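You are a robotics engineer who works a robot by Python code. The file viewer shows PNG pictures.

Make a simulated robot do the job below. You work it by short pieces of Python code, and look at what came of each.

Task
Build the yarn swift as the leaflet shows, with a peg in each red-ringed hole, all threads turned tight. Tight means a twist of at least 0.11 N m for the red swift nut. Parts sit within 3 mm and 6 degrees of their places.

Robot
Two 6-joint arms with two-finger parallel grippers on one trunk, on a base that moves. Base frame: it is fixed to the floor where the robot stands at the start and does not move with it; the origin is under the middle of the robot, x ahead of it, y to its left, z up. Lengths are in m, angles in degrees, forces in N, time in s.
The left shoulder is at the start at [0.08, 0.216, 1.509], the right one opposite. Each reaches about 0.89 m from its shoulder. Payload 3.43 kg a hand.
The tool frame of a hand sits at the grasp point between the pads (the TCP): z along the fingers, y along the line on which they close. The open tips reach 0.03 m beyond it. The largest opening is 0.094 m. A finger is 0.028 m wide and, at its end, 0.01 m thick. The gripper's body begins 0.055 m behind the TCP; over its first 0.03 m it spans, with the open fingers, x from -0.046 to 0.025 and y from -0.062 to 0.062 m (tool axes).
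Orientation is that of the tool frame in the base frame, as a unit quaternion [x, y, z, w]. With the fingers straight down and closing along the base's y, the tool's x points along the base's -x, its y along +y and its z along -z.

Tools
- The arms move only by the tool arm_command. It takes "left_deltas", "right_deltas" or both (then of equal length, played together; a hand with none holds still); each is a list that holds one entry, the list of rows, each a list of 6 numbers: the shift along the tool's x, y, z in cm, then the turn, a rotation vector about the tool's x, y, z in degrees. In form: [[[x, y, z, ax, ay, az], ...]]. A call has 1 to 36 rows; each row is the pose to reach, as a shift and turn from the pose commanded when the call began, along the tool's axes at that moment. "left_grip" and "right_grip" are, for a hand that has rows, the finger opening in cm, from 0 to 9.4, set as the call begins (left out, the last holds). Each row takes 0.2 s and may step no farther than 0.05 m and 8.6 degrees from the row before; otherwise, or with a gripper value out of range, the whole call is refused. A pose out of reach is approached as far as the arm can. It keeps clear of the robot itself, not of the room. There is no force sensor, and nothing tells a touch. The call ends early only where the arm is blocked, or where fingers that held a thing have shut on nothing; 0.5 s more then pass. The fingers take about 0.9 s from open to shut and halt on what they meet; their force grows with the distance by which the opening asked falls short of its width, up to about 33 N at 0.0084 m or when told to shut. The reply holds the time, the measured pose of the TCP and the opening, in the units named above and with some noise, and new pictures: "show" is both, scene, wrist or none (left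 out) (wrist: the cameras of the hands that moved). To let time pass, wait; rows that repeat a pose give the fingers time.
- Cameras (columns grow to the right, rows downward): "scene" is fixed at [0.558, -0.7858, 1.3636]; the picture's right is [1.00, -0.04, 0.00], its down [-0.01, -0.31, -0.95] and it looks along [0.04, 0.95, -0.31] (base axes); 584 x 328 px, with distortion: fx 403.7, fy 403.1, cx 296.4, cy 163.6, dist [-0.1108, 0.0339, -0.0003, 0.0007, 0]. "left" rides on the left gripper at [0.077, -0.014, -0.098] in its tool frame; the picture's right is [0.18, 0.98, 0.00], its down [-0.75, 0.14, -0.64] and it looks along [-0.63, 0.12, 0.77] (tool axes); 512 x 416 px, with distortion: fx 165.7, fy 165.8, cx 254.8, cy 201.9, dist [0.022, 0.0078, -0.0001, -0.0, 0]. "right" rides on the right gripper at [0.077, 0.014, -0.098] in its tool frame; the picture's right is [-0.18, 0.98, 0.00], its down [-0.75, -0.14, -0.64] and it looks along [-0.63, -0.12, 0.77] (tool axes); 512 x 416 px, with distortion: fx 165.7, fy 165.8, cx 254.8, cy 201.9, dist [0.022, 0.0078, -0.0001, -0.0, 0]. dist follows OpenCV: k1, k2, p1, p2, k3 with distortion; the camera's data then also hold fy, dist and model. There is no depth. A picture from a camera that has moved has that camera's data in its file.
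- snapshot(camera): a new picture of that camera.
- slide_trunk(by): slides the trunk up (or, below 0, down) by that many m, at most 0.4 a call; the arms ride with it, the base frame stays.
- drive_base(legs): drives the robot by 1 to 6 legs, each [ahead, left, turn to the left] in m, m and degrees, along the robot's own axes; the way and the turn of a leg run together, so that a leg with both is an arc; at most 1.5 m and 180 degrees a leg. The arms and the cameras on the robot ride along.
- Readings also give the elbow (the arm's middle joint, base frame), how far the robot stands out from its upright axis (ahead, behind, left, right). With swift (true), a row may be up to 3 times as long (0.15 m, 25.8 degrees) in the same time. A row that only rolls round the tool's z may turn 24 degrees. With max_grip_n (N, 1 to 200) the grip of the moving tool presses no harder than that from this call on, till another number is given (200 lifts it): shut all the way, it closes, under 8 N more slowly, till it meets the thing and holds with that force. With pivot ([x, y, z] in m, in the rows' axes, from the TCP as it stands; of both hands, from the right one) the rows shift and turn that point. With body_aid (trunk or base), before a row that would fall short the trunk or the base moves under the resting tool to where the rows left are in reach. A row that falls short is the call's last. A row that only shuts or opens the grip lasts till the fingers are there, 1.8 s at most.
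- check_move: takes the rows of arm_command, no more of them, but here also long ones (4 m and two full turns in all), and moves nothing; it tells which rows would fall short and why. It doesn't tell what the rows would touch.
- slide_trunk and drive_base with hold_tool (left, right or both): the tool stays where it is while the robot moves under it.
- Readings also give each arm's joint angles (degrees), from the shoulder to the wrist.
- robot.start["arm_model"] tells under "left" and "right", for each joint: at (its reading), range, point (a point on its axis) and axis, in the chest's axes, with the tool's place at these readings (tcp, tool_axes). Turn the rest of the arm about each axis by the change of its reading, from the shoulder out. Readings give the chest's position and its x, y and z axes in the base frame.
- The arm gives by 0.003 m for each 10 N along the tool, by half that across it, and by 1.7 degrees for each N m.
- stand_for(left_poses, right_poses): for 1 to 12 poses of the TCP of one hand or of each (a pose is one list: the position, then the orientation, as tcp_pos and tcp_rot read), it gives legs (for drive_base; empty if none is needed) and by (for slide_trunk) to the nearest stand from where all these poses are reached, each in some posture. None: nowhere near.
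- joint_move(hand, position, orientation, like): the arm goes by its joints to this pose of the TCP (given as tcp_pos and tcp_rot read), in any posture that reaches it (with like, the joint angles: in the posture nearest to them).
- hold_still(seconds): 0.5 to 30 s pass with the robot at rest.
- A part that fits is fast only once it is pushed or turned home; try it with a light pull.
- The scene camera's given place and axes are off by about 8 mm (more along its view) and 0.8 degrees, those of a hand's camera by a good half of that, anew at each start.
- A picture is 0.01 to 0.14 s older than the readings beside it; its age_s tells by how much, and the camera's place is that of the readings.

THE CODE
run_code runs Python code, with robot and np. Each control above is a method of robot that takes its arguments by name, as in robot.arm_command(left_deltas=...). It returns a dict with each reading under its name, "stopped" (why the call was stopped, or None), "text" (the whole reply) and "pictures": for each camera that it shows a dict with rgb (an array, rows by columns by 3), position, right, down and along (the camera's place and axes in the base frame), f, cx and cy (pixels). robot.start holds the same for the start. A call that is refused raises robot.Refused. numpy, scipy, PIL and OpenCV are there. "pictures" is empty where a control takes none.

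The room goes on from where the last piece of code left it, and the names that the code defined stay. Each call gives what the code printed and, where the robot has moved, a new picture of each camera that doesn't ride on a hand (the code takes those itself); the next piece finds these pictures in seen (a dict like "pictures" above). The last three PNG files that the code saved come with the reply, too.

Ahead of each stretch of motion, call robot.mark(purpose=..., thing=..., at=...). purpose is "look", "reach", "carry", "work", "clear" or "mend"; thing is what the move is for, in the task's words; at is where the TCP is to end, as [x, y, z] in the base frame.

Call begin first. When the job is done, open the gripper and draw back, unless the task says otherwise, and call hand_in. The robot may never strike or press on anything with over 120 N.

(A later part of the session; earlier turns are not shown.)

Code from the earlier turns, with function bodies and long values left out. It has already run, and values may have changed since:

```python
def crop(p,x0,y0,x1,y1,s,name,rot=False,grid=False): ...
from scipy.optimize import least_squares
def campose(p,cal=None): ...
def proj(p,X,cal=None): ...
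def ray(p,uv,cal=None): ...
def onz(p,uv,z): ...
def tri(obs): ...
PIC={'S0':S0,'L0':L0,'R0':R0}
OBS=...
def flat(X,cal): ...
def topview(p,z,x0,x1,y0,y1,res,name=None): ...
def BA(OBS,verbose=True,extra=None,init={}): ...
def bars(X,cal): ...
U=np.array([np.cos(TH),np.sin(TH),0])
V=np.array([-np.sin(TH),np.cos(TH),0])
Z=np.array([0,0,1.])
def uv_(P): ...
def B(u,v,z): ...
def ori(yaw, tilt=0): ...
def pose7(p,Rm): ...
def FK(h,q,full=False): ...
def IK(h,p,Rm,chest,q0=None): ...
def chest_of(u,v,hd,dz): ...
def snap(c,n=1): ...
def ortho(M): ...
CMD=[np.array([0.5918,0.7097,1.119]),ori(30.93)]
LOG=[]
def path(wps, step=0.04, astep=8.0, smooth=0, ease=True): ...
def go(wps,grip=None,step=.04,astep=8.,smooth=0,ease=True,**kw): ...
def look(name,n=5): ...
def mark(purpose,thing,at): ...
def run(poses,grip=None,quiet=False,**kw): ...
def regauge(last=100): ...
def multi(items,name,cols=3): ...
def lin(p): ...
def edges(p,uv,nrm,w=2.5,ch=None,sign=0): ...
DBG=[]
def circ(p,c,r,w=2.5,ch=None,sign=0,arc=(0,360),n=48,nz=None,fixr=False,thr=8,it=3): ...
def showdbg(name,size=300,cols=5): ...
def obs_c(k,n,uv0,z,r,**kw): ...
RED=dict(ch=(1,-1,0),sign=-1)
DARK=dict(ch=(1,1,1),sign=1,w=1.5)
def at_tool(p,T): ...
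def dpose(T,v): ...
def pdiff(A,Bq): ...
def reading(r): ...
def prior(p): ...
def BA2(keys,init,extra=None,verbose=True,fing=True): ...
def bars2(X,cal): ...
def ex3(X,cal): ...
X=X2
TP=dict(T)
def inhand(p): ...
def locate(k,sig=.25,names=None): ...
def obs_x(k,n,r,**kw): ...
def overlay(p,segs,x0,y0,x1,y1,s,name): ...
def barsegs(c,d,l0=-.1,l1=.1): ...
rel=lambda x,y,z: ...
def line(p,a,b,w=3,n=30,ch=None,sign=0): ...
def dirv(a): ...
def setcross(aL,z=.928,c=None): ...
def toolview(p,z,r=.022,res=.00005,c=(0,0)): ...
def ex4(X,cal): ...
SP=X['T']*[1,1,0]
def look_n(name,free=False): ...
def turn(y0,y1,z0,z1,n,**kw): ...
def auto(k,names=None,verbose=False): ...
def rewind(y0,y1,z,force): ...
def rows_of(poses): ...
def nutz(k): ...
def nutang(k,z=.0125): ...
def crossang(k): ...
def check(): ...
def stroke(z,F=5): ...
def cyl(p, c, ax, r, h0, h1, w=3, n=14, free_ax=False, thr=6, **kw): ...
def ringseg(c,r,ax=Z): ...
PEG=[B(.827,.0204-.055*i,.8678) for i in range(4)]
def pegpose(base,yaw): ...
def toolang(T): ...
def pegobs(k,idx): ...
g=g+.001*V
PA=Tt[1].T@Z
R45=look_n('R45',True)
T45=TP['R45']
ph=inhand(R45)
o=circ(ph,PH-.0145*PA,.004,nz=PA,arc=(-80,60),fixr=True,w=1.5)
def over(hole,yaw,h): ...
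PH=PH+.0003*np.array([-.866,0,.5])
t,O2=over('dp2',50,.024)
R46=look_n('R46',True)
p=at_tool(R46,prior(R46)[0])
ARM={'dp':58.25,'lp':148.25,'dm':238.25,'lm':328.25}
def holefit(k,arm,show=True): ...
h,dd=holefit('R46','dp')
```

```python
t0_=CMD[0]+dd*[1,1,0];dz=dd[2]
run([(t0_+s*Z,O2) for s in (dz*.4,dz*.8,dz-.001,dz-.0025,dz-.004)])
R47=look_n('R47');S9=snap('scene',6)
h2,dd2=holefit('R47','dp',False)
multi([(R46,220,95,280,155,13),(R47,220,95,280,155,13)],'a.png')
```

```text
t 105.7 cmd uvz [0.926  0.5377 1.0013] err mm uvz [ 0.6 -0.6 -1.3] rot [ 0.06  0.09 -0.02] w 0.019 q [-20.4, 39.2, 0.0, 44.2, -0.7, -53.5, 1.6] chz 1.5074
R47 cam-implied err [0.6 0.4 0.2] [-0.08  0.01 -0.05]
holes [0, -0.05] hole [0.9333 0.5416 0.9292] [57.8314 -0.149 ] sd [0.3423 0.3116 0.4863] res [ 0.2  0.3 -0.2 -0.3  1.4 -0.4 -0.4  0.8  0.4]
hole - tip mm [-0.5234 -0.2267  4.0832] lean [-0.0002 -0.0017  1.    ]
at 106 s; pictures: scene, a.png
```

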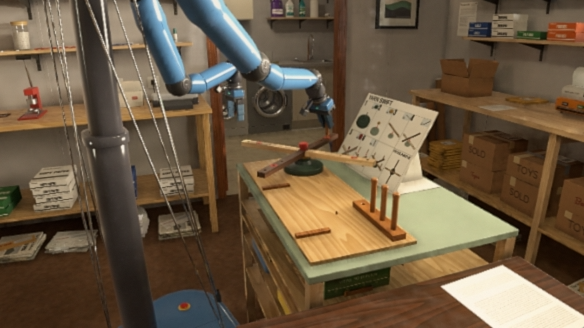

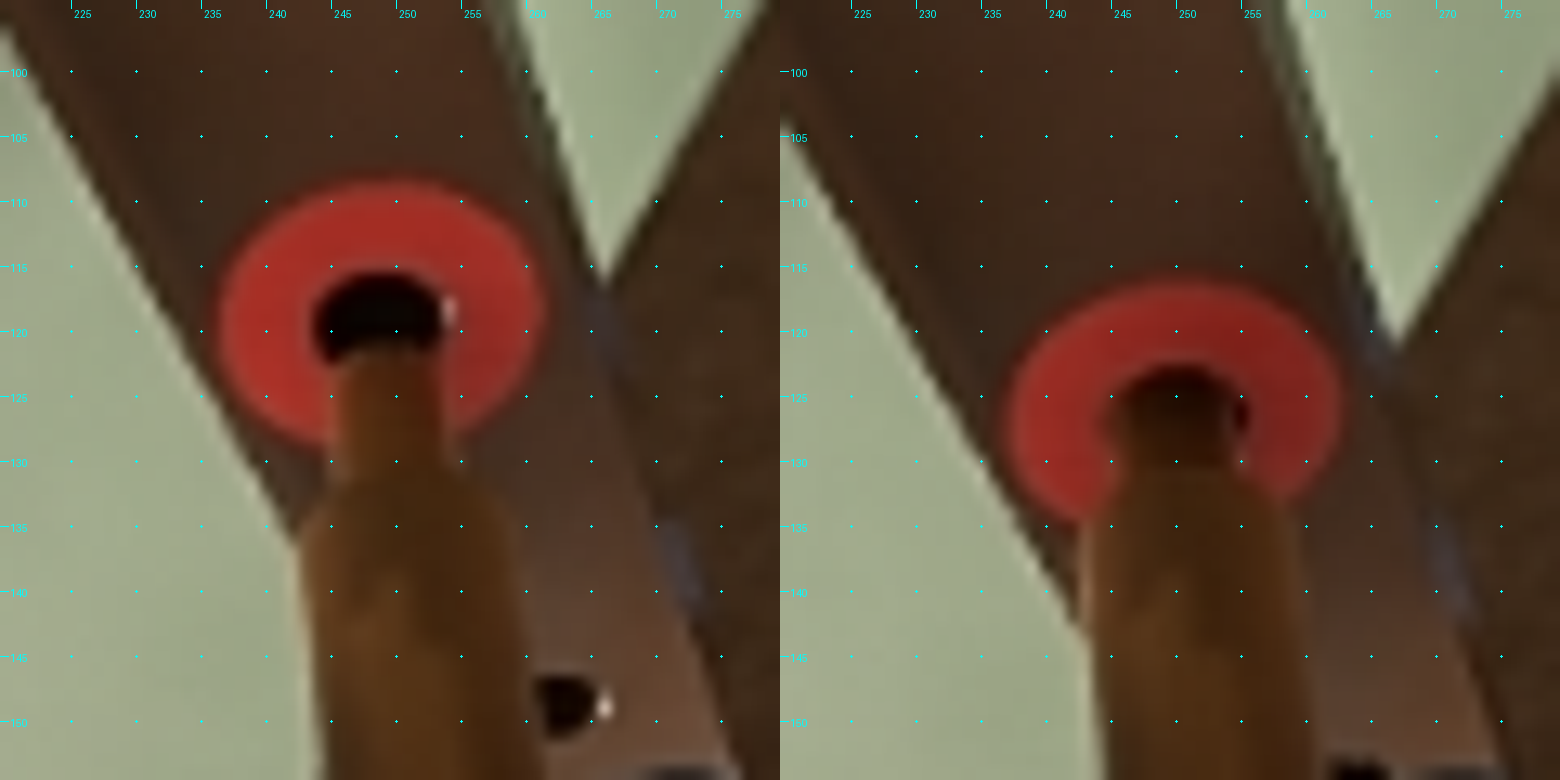

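```python
t1_=CMD[0]+B(-.0003,-.0001,0)
mark('work','peg',t1_-.011*Z)
run([(t1_-s*Z,O2) for s in (.003,.006,.009,.0115,.0135)])
R48=look_n('R48');S10=snap('scene',6)
h3,dd3=holefit('R48','dp',False)
multi([(R47,220,100,280,160,13),(R48,220,100,280,160,13)],'a.png')
multi([(S9,230,110,385,185,8),(S10,230,110,385,185,8)],'c.png',1)
```

```text
t 107.0 cmd uvz [0.9257 0.5376 0.9878] err mm uvz [ 0.1 -0.  -1.1] rot [ 0.06  0.09 -0.02] w 0.019 q [-20.5, 40.1, 0.0, 40.2, -0.8, -50.4, 1.8] chz 1.5074
R48 cam-implied err [ 1.3  1.4 -1.1] [-0.    0.25 -0.04]
holes [0, -0.05] hole [0.9338 0.5422 0.9269] [58.0862 -0.4167] sd [0.3616 0.33   0.4642] res [ 0.2  0.7 -0.3 -0.7  0.9 -0.2 -1.2 -0.7  1.2]
hole - tip mm [ 0.3766 -0.3212 15.8428] lean [ 0.0019 -0.0024  1.    ]
at 107 s; pictures: scene, a.png, c.png
```

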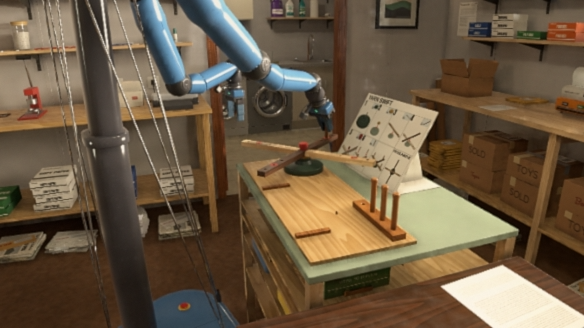

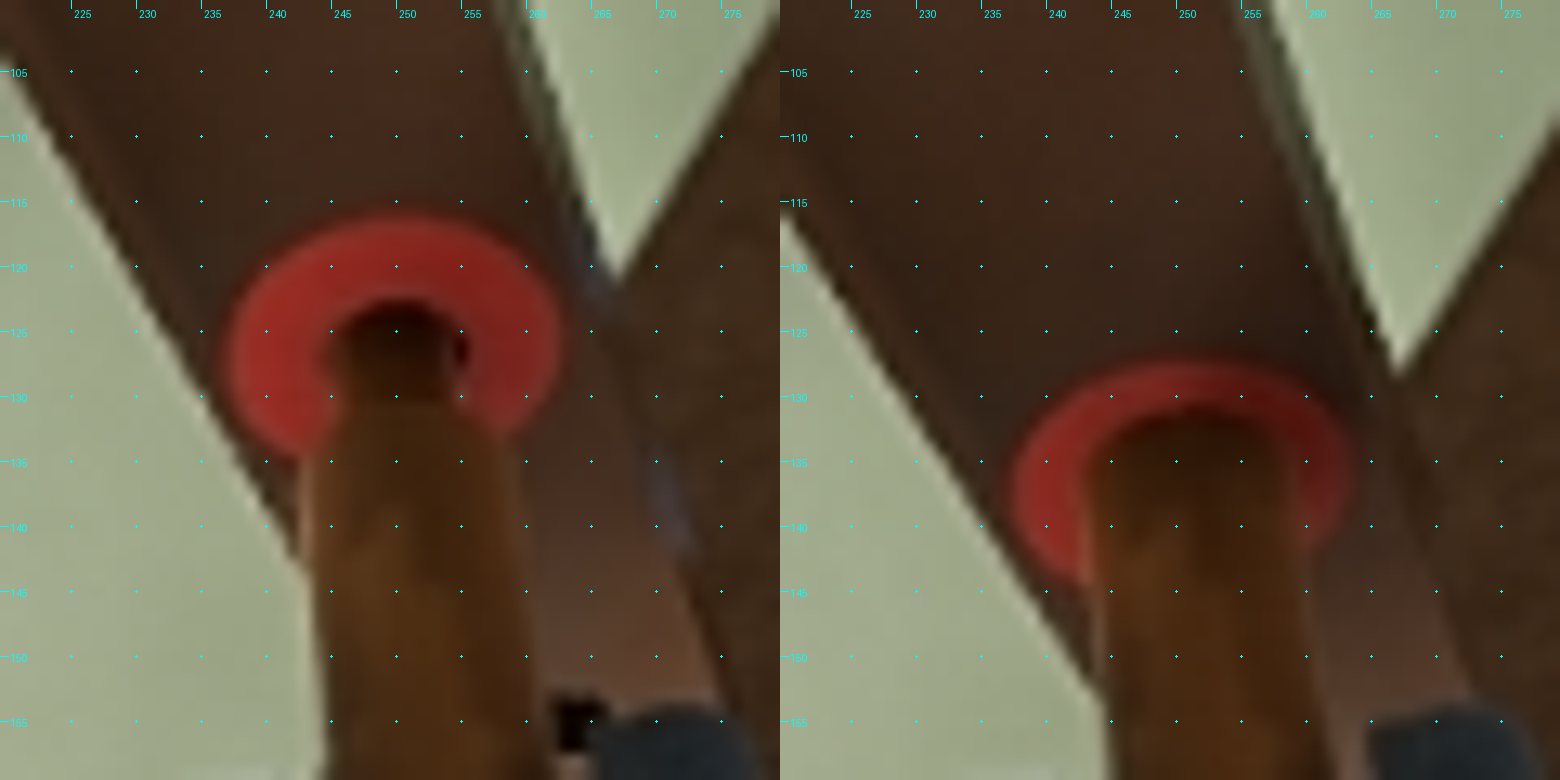

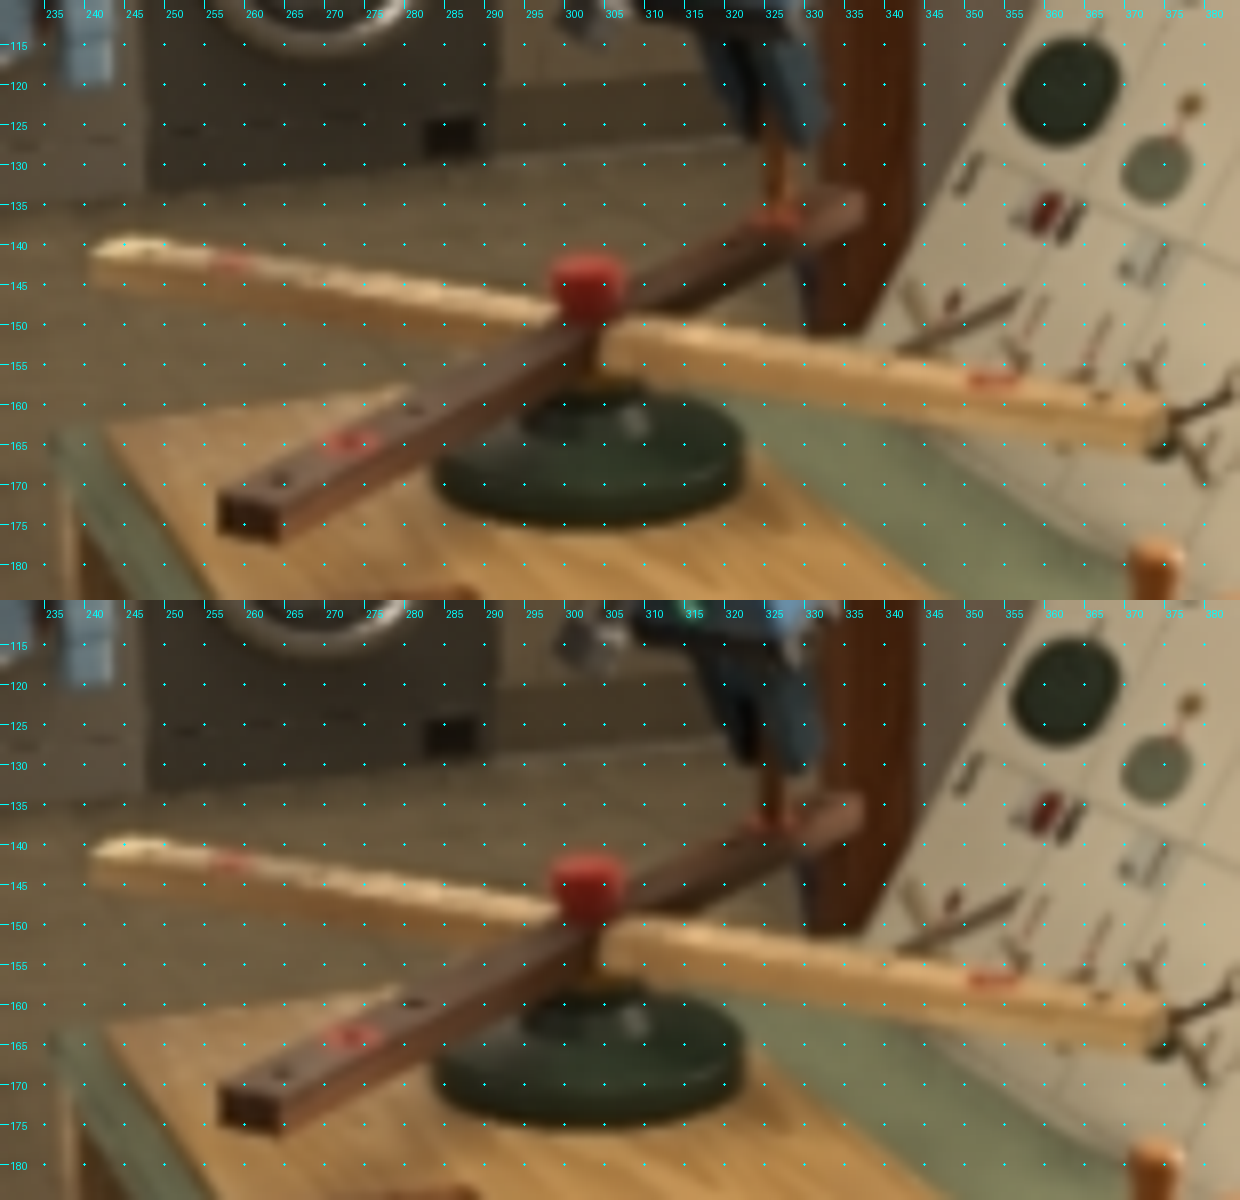

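```python
t2_=CMD[0].copy()
run([(t2_+s*Z,O2) for s in (.002,.004,.0055)])
R49=look_n('R49');S11=snap('scene',6)
h4,dd4=holefit('R49','dp',False)
multi([(R48,220,100,280,160,13),(R49,220,100,280,160,13)],'a.png')
multi([(S10,230,110,385,185,8),(S11,230,110,385,185,8)],'c.png',1)
```

```text
t 107.9 cmd uvz [0.9257 0.5376 0.9933] err mm uvz [ 0.4 -0.6 -0.7] rot [ 0.06  0.09 -0.02] w 0.019 q [-20.5, 39.4, 0.0, 42.7, -0.8, -52.2, 1.8] chz 1.5074
R49 cam-implied err [-1.7 -0.1  0.2] [-0.06  0.01 -0.04]
holes [0, -0.05] hole [0.9328 0.5412 0.9286] [58.0732 -0.1231] sd [0.3563 0.3234 0.4729] res [ 0.1  0.3 -0.1 -0.2  1.6 -0.2 -0.4  0.4 -0.3]
hole - tip mm [ 0.5024 -0.2711 11.247 ] lean [-0.0002 -0.002   1.    ]
at 108 s; pictures: scene, a.png, c.png
```

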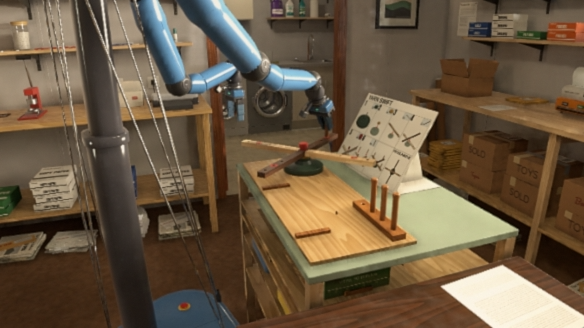

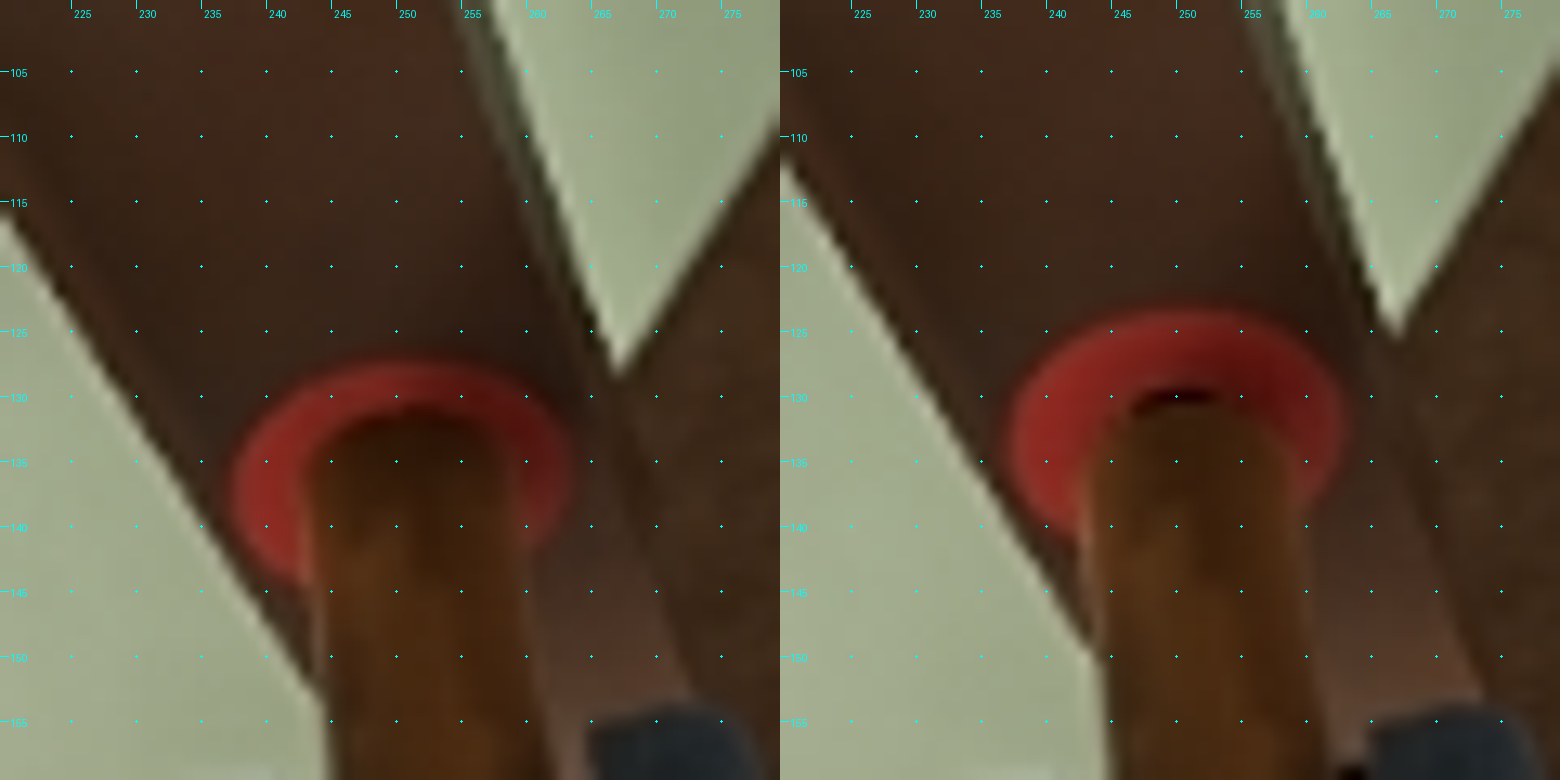

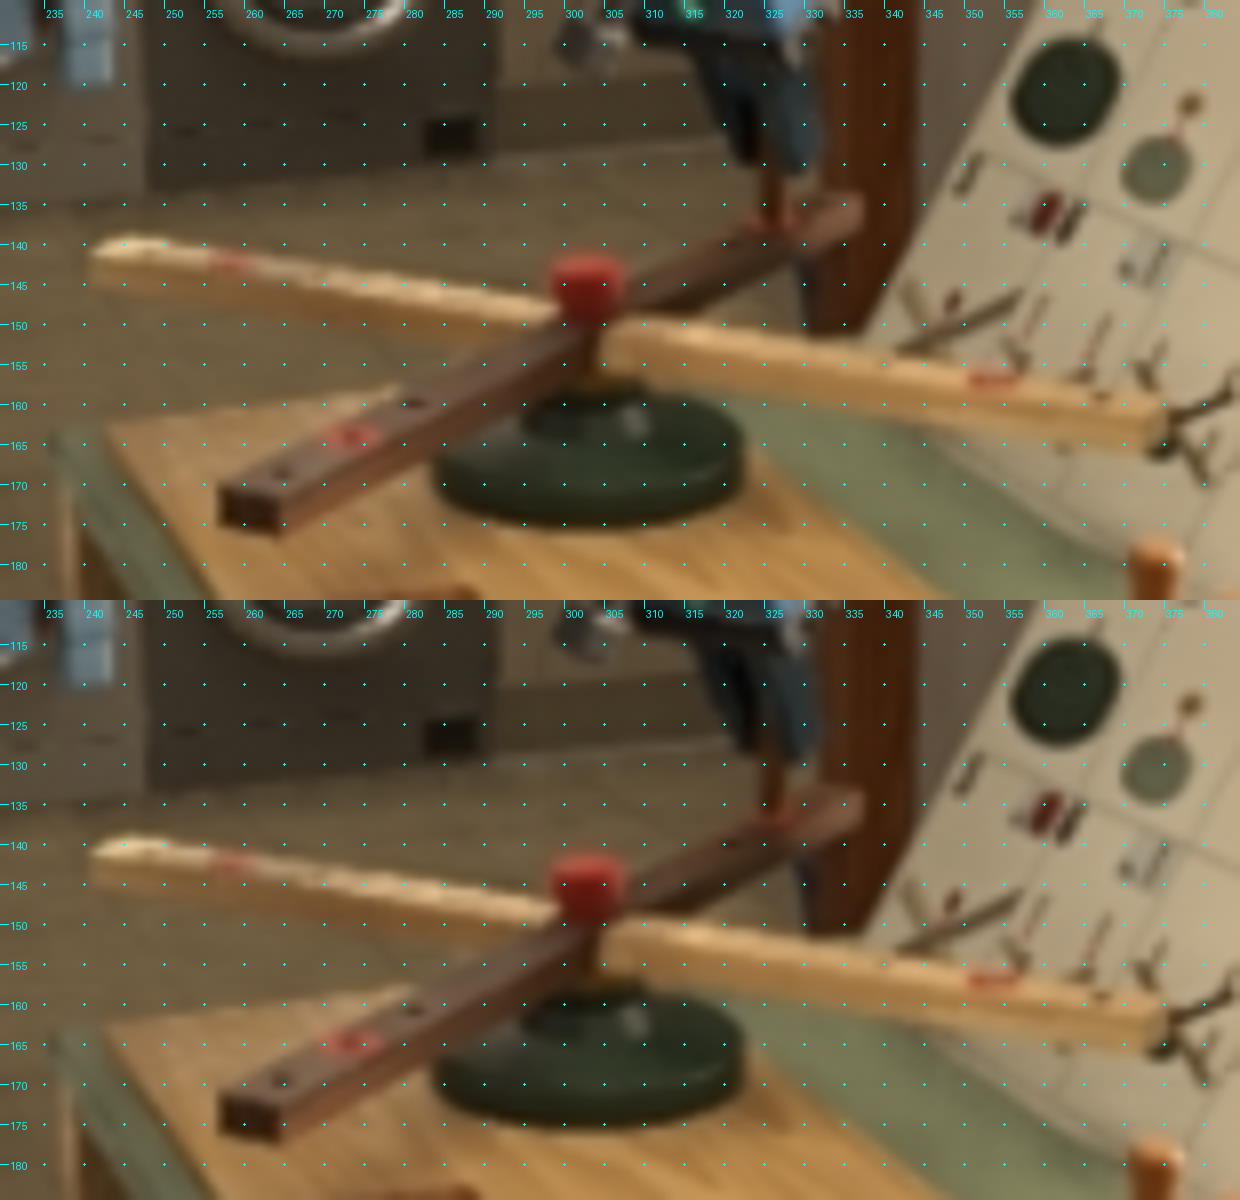

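```python
zs=.9898  # TCP height at which the shoulder meets the level bar
b=B(.9259,.5377,0)
run([(b+(zs+s)*Z,O2) for s in (.009,.016,.0195,.018,.015,.0125,.011)])
R50=look_n('R50');h5,dd5=holefit('R50','dp',False)
if dd5[2]>.003:
    run([(b+(zs+s)*Z,O2) for s in (.007,.003,0,-.0025,-.0045,-.006)])
    R51=look_n('R51');S12=snap('scene',6);h6,dd6=holefit('R51','dp',False)
    multi([(R48,220,100,280,160,13),(R51,220,100,280,160,13)],'a.png')
    multi([(S11,230,110,385,185,8),(S12,230,110,385,185,8)],'c.png',1)
```

```text
t 109.6 cmd uvz [0.9259 0.5377 1.0008] err mm uvz [ 1.1 -0.3 -0.1] rot [ 0.06  0.09 -0.02] w 0.019 q [-20.4, 39.0, 0.0, 44.7, -0.7, -53.7, 1.6] chz 1.5074
R50 cam-implied err [ 1.  -0.8 -1.1] [-0.04  0.11  0.  ]
holes [0, -0.05] hole [0.9342 0.5413 0.929 ] [57.8946 -0.2218] sd [0.3454 0.3149 0.4876] res [ 0.2  0.4 -0.2 -0.4  1.2 -0.4 -0.6  0.7  0.9]
hole - tip mm [ 0.0773 -0.013   4.4762] lean [ 0.0007 -0.0021  1.    ]
t 111.3 cmd uvz [0.9259 0.5377 0.9838] err mm uvz [ 1.1 -0.4 -1.3] rot [ 0.06  0.09 -0.02] w 0.019 q [-20.4, 40.5, 0.0, 38.8, -0.7, -49.4, 1.7] chz 1.5074
R51 cam-implied err [ 0.5  0.8 -0.3] [-0.04  0.1  -0.07]
holes [0, -0.05, 0.05] hole [0.935  0.5426 0.923 ] [57.3735 -0.2514] sd [0.3619 0.3309 0.4654] res [-1.9  4.6  0.8 -2.9  2.6 -4.1  0.5 -0.9 -0.7 -3.3  2.3]
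hole - tip mm [ 1.0258  0.4294 15.6214] lean [ 0.0006 -0.0021  1.    ]
at 111 s; pictures: scene, a.png, c.png
```

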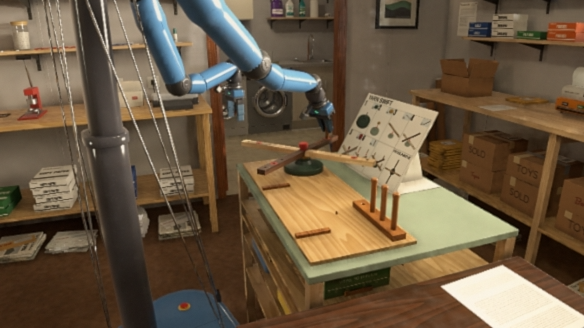

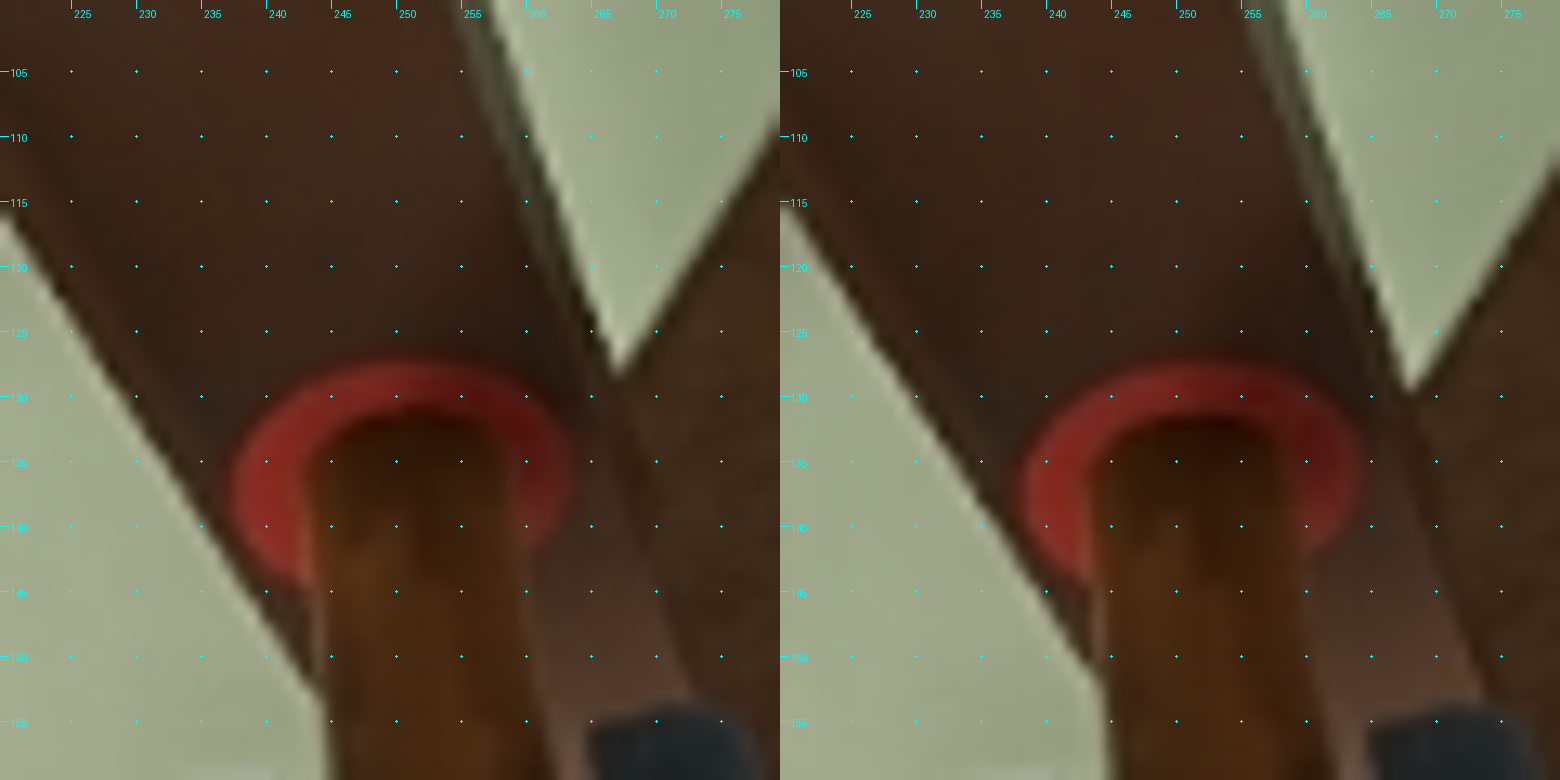

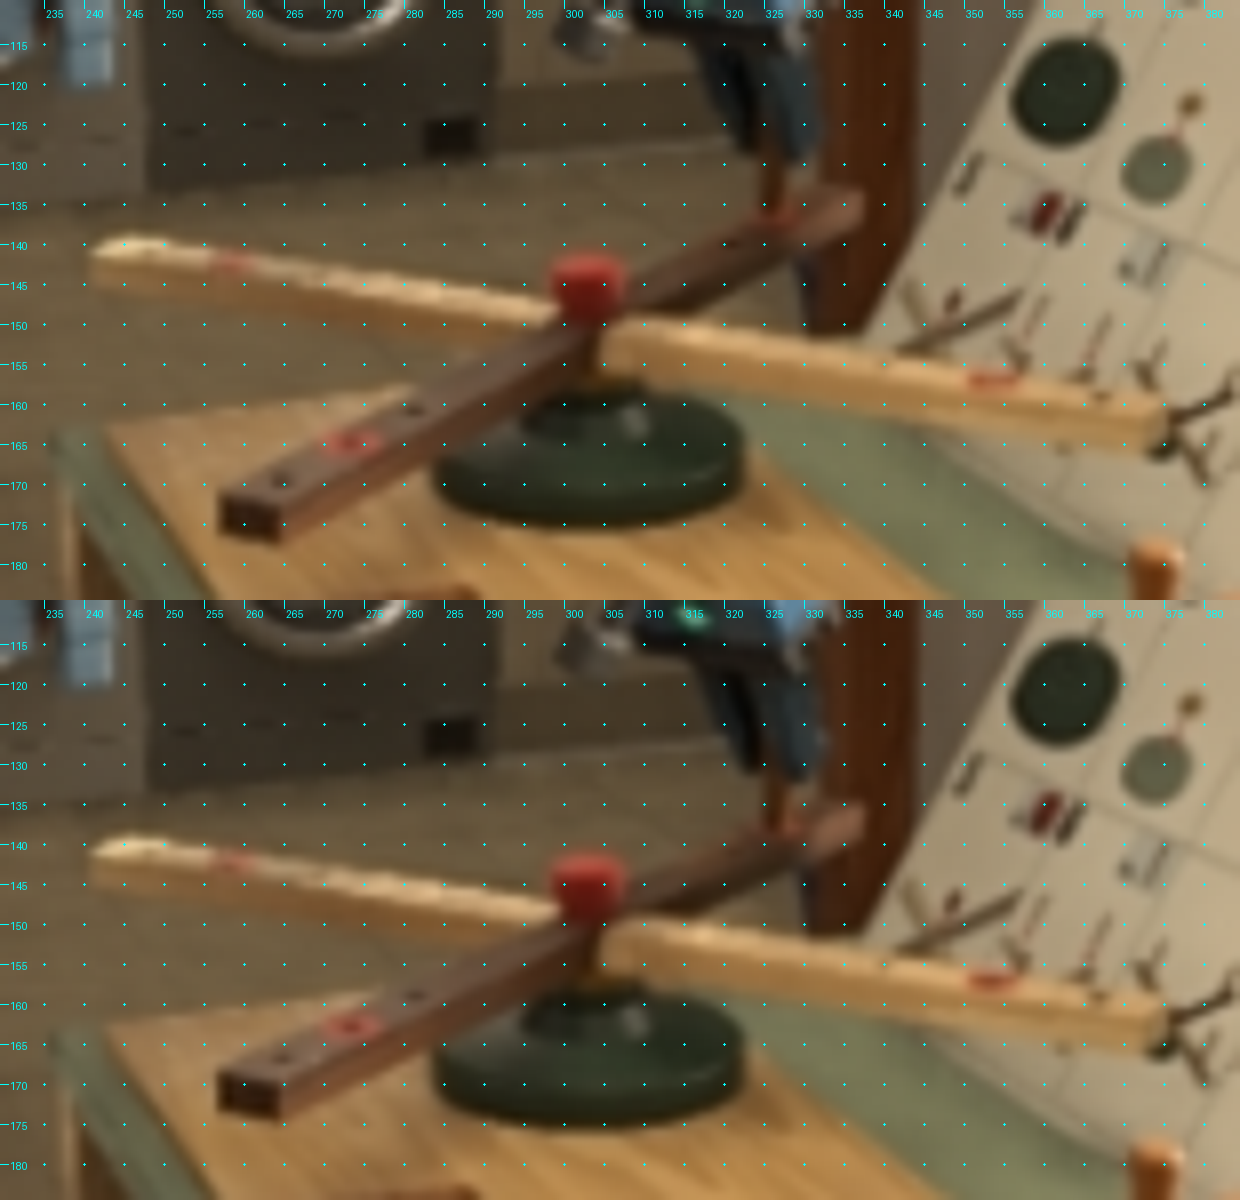

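```python
b=b+.0002*dirv(58)
run([(b+(zs+s)*Z,O2) for s in (-.008,-.0098,-.011)])
R52=look_n('R52');S13=snap('scene',6)
X['dp2'][2]-=.008;X['dp1'][2]-=.006;h7,dd7=holefit('R52','dp',False);setcross(148.25,.928)
multi([(R51,220,100,280,160,13),(R52,220,100,280,160,13)],'a.png')
multi([(S11,230,110,385,185,8),(S13,230,110,385,185,8)],'c.png',1)
```

```text
t 112.0 cmd uvz [0.9261 0.5378 0.9788] err mm uvz [ 0.2 -0.7  1.9] rot [ 0.11 -0.02 -0.14] w 0.019 q [-20.4, 41.2, 0.0, 37.0, -0.8, -48.1, 1.7] chz 1.5074
R52 cam-implied err [0.6 0.6 2.2] [ 0.14 -0.12  0.01]
holes [0, -0.05] hole [0.9342 0.5424 0.9202] [58.196  -1.0048] sd [0.3652 0.3355 0.468 ] res [ 0.6  1.9 -0.7 -1.7  1.2 -0.1 -2.9 -5.2  1.6]
hole - tip mm [ 0.3159  0.209  14.991 ] lean [-0.0022 -0.0041  1.    ]
at 112 s; pictures: scene, a.png, c.png
```

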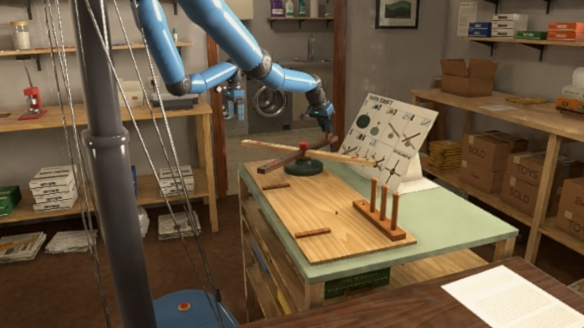

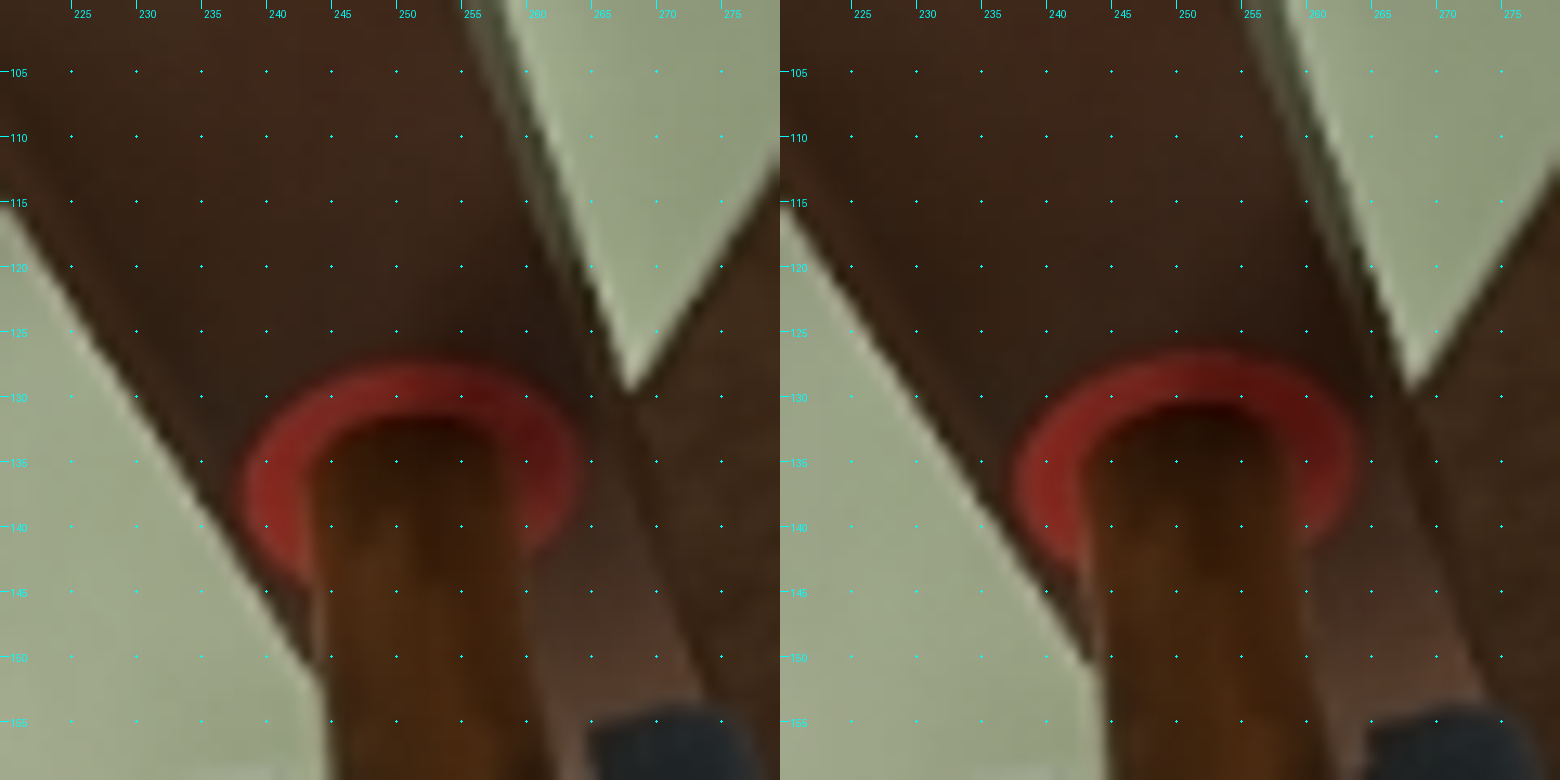

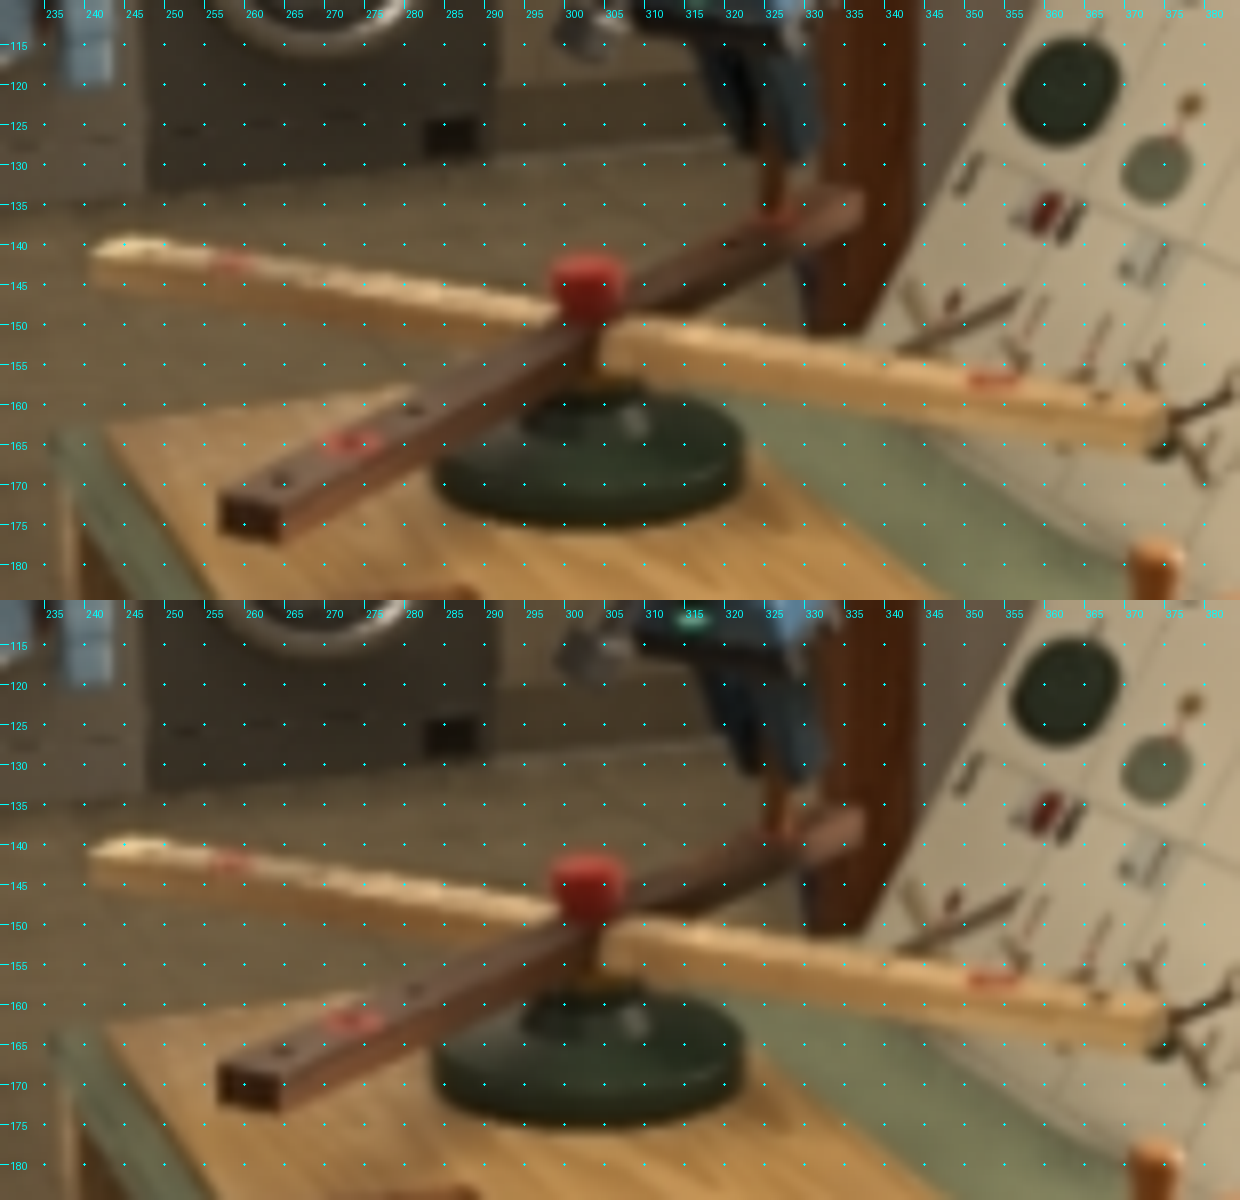

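```python
b=B(.9259,.5377,0)
run([(b+(zs+s)*Z,O2) for s in (-.007,-.003,0,.002,.003)])
R53=look_n('R53');S14=snap('scene',6)
h8,dd8=holefit('R53','dp',False)
multi([(R52,220,100,280,160,13),(R53,220,100,280,160,13)],'a.png')
```

```text
t 113.2 cmd uvz [0.9259 0.5377 0.9928] err mm uvz [3.1 0.4 0.3] rot [ 0.05  0.2  -0.01] w 0.019 q [-20.4, 39.6, 0.0, 42.2, -0.7, -51.9, 1.6] chz 1.5088
R53 cam-implied err [ 1.  -0.4 -0.8] [ 0.    0.11 -0.01]
holes [0, -0.05] hole [0.9346 0.5418 0.9291] [57.7527 -0.3276] sd [0.3517 0.3234 0.4705] res [ 0.2  0.5 -0.3 -0.6  1.2 -0.5 -0.9  0.7  1.5]
hole - tip mm [-0.4865 -0.1244 12.1391] lean [ 0.0017 -0.0023  1.    ]
at 113 s; pictures: scene, a.png
```

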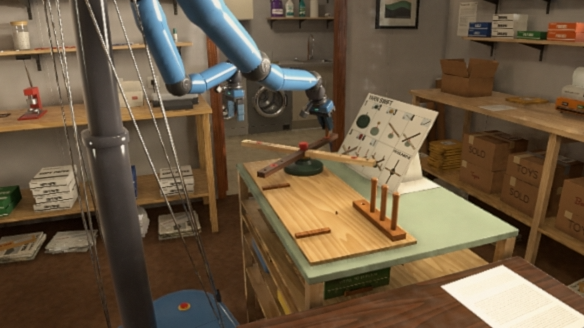

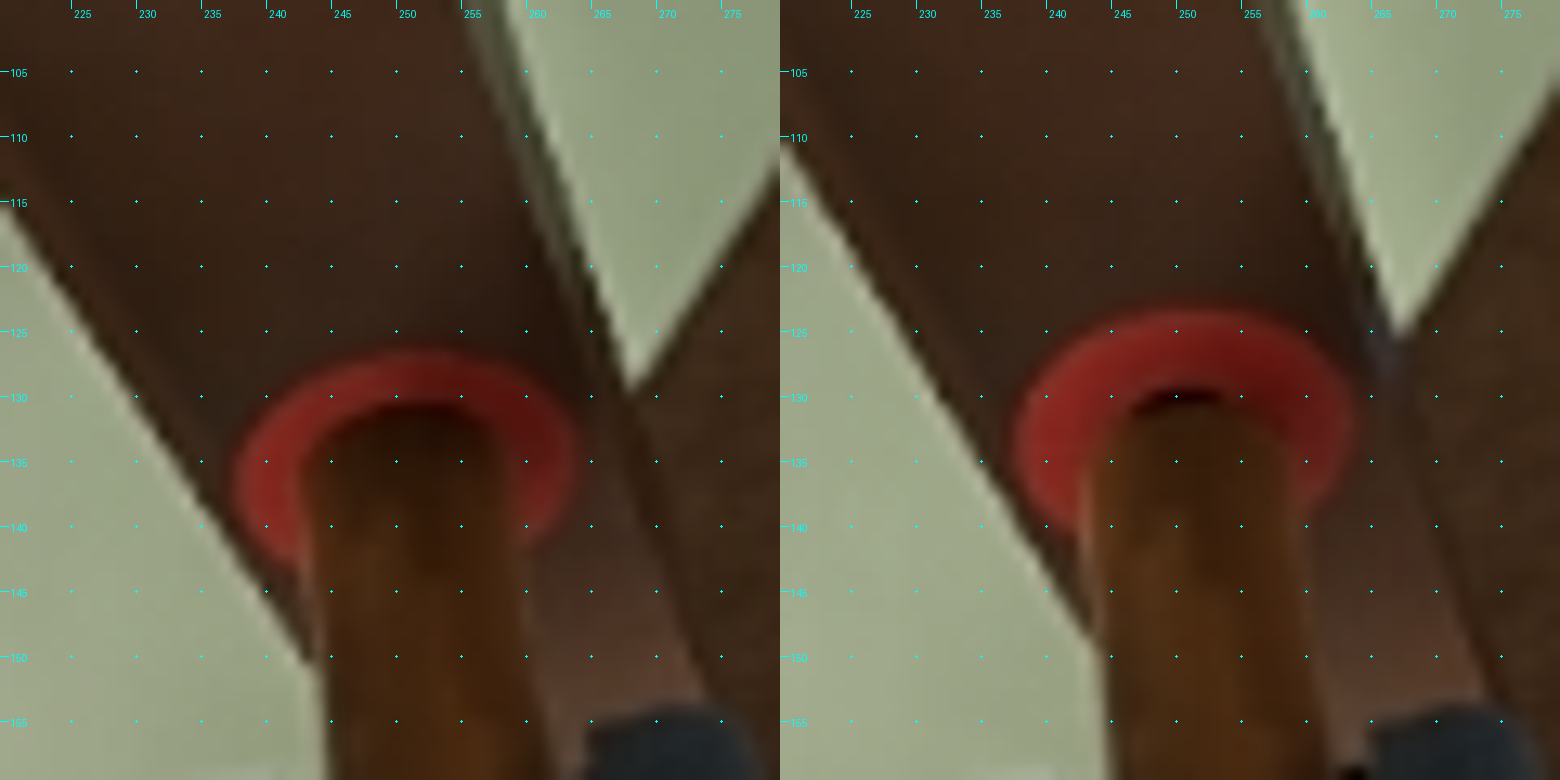

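```python
run([(b+(zs+s)*Z,O2) for s in (.001,-.001)])
def release_and_next(O2,i,yaw,via):
    t=CMD[0].copy();mark('clear','peg',t-.075*O2[:,2])
    run([(t,O2)]*3+[(t-s*O2[:,2],O2) for s in (.008,.028,.055,.08)],grip=3.7);LOG[-1]['free']=False
    k='C%d'%i;look_n(k,True)
    if i>3: return
    g,O=pegpose(PEG[i],yaw);g=g+B(.0012,.0008,0)
    mark('reach','peg',g)
    go(via+[(g-.085*O[:,2],O),(g-.045*O[:,2],O,.025)],smooth=1,step=.047)
    k='A%d'%i;look_n(k,True);pegobs(k,range(i,4));locate(k);DBG.clear()
    print('peg in tool',TP[k][1].T@(PEG[i]-TP[k][0]))
    return g,O
g,O=release_and_next(O2,1,11,[(B(.80,.25,1.05),ori(30,30)),(B(.775,.03,1.025),ori(14,30))])
S15=snap('scene',6)
crop(PIC['C1'],130,0,380,230,5,'a.png',grid=20);crop(PIC['A1'],0,0,512,300,3,'b.png',grid=20)
multi([(S11,230,100,385,185,8),(S15,230,100,385,185,8)],'c.png',1)
```

```text
t 113.9 cmd uvz [0.9259 0.5377 0.9888] err mm uvz [ 2.2  1.  -0.6] rot [ 0.05  0.2  -0.01] w 0.019 q [-20.5, 39.9, 0.0, 40.6, -0.8, -50.7, 1.7] chz 1.5088
t 116.4 cmd uvz [0.8924 0.5159 1.0581] err mm uvz [ 0.2  0.1 -1.3] rot [-0.08  0.29 -0.03] w 0.0368 q [-20.5, 29.2, 0.0, 71.9, -0.6, -71.3, 1.5] chz 1.5088
C1 cam-implied err [-0.1  0.3 -0.6] [-0.03  0.14 -0.11]
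t 119.7 cmd uvz [ 0.7999 -0.0308  0.9672] err mm uvz [ 0.5  0.9 -0.6] rot [-0.03  0.21 -0.09] w 0.0368 q [42.7, 2.5, 0.0, 93.4, 11.9, -68.4, -24.5] chz 1.5088
A1 cam-implied err [ 0.3  1.6 -1.5] [-0.11  0.12 -0.11]
A1 tcp [ 0.7989 -0.0295  0.9657] vs cmd [-0.9  1.3 -1.4] [-0.05  0.12 -0.07] {'pg1': [0.1, -0.1], 'pg2': [0.0, -0.1], 'pg3': [-0.0, 0.1]}
peg in tool [ 0.0241 -0.002   0.0991]
at 120 s; pictures: scene, a.png, b.png, c.png
```

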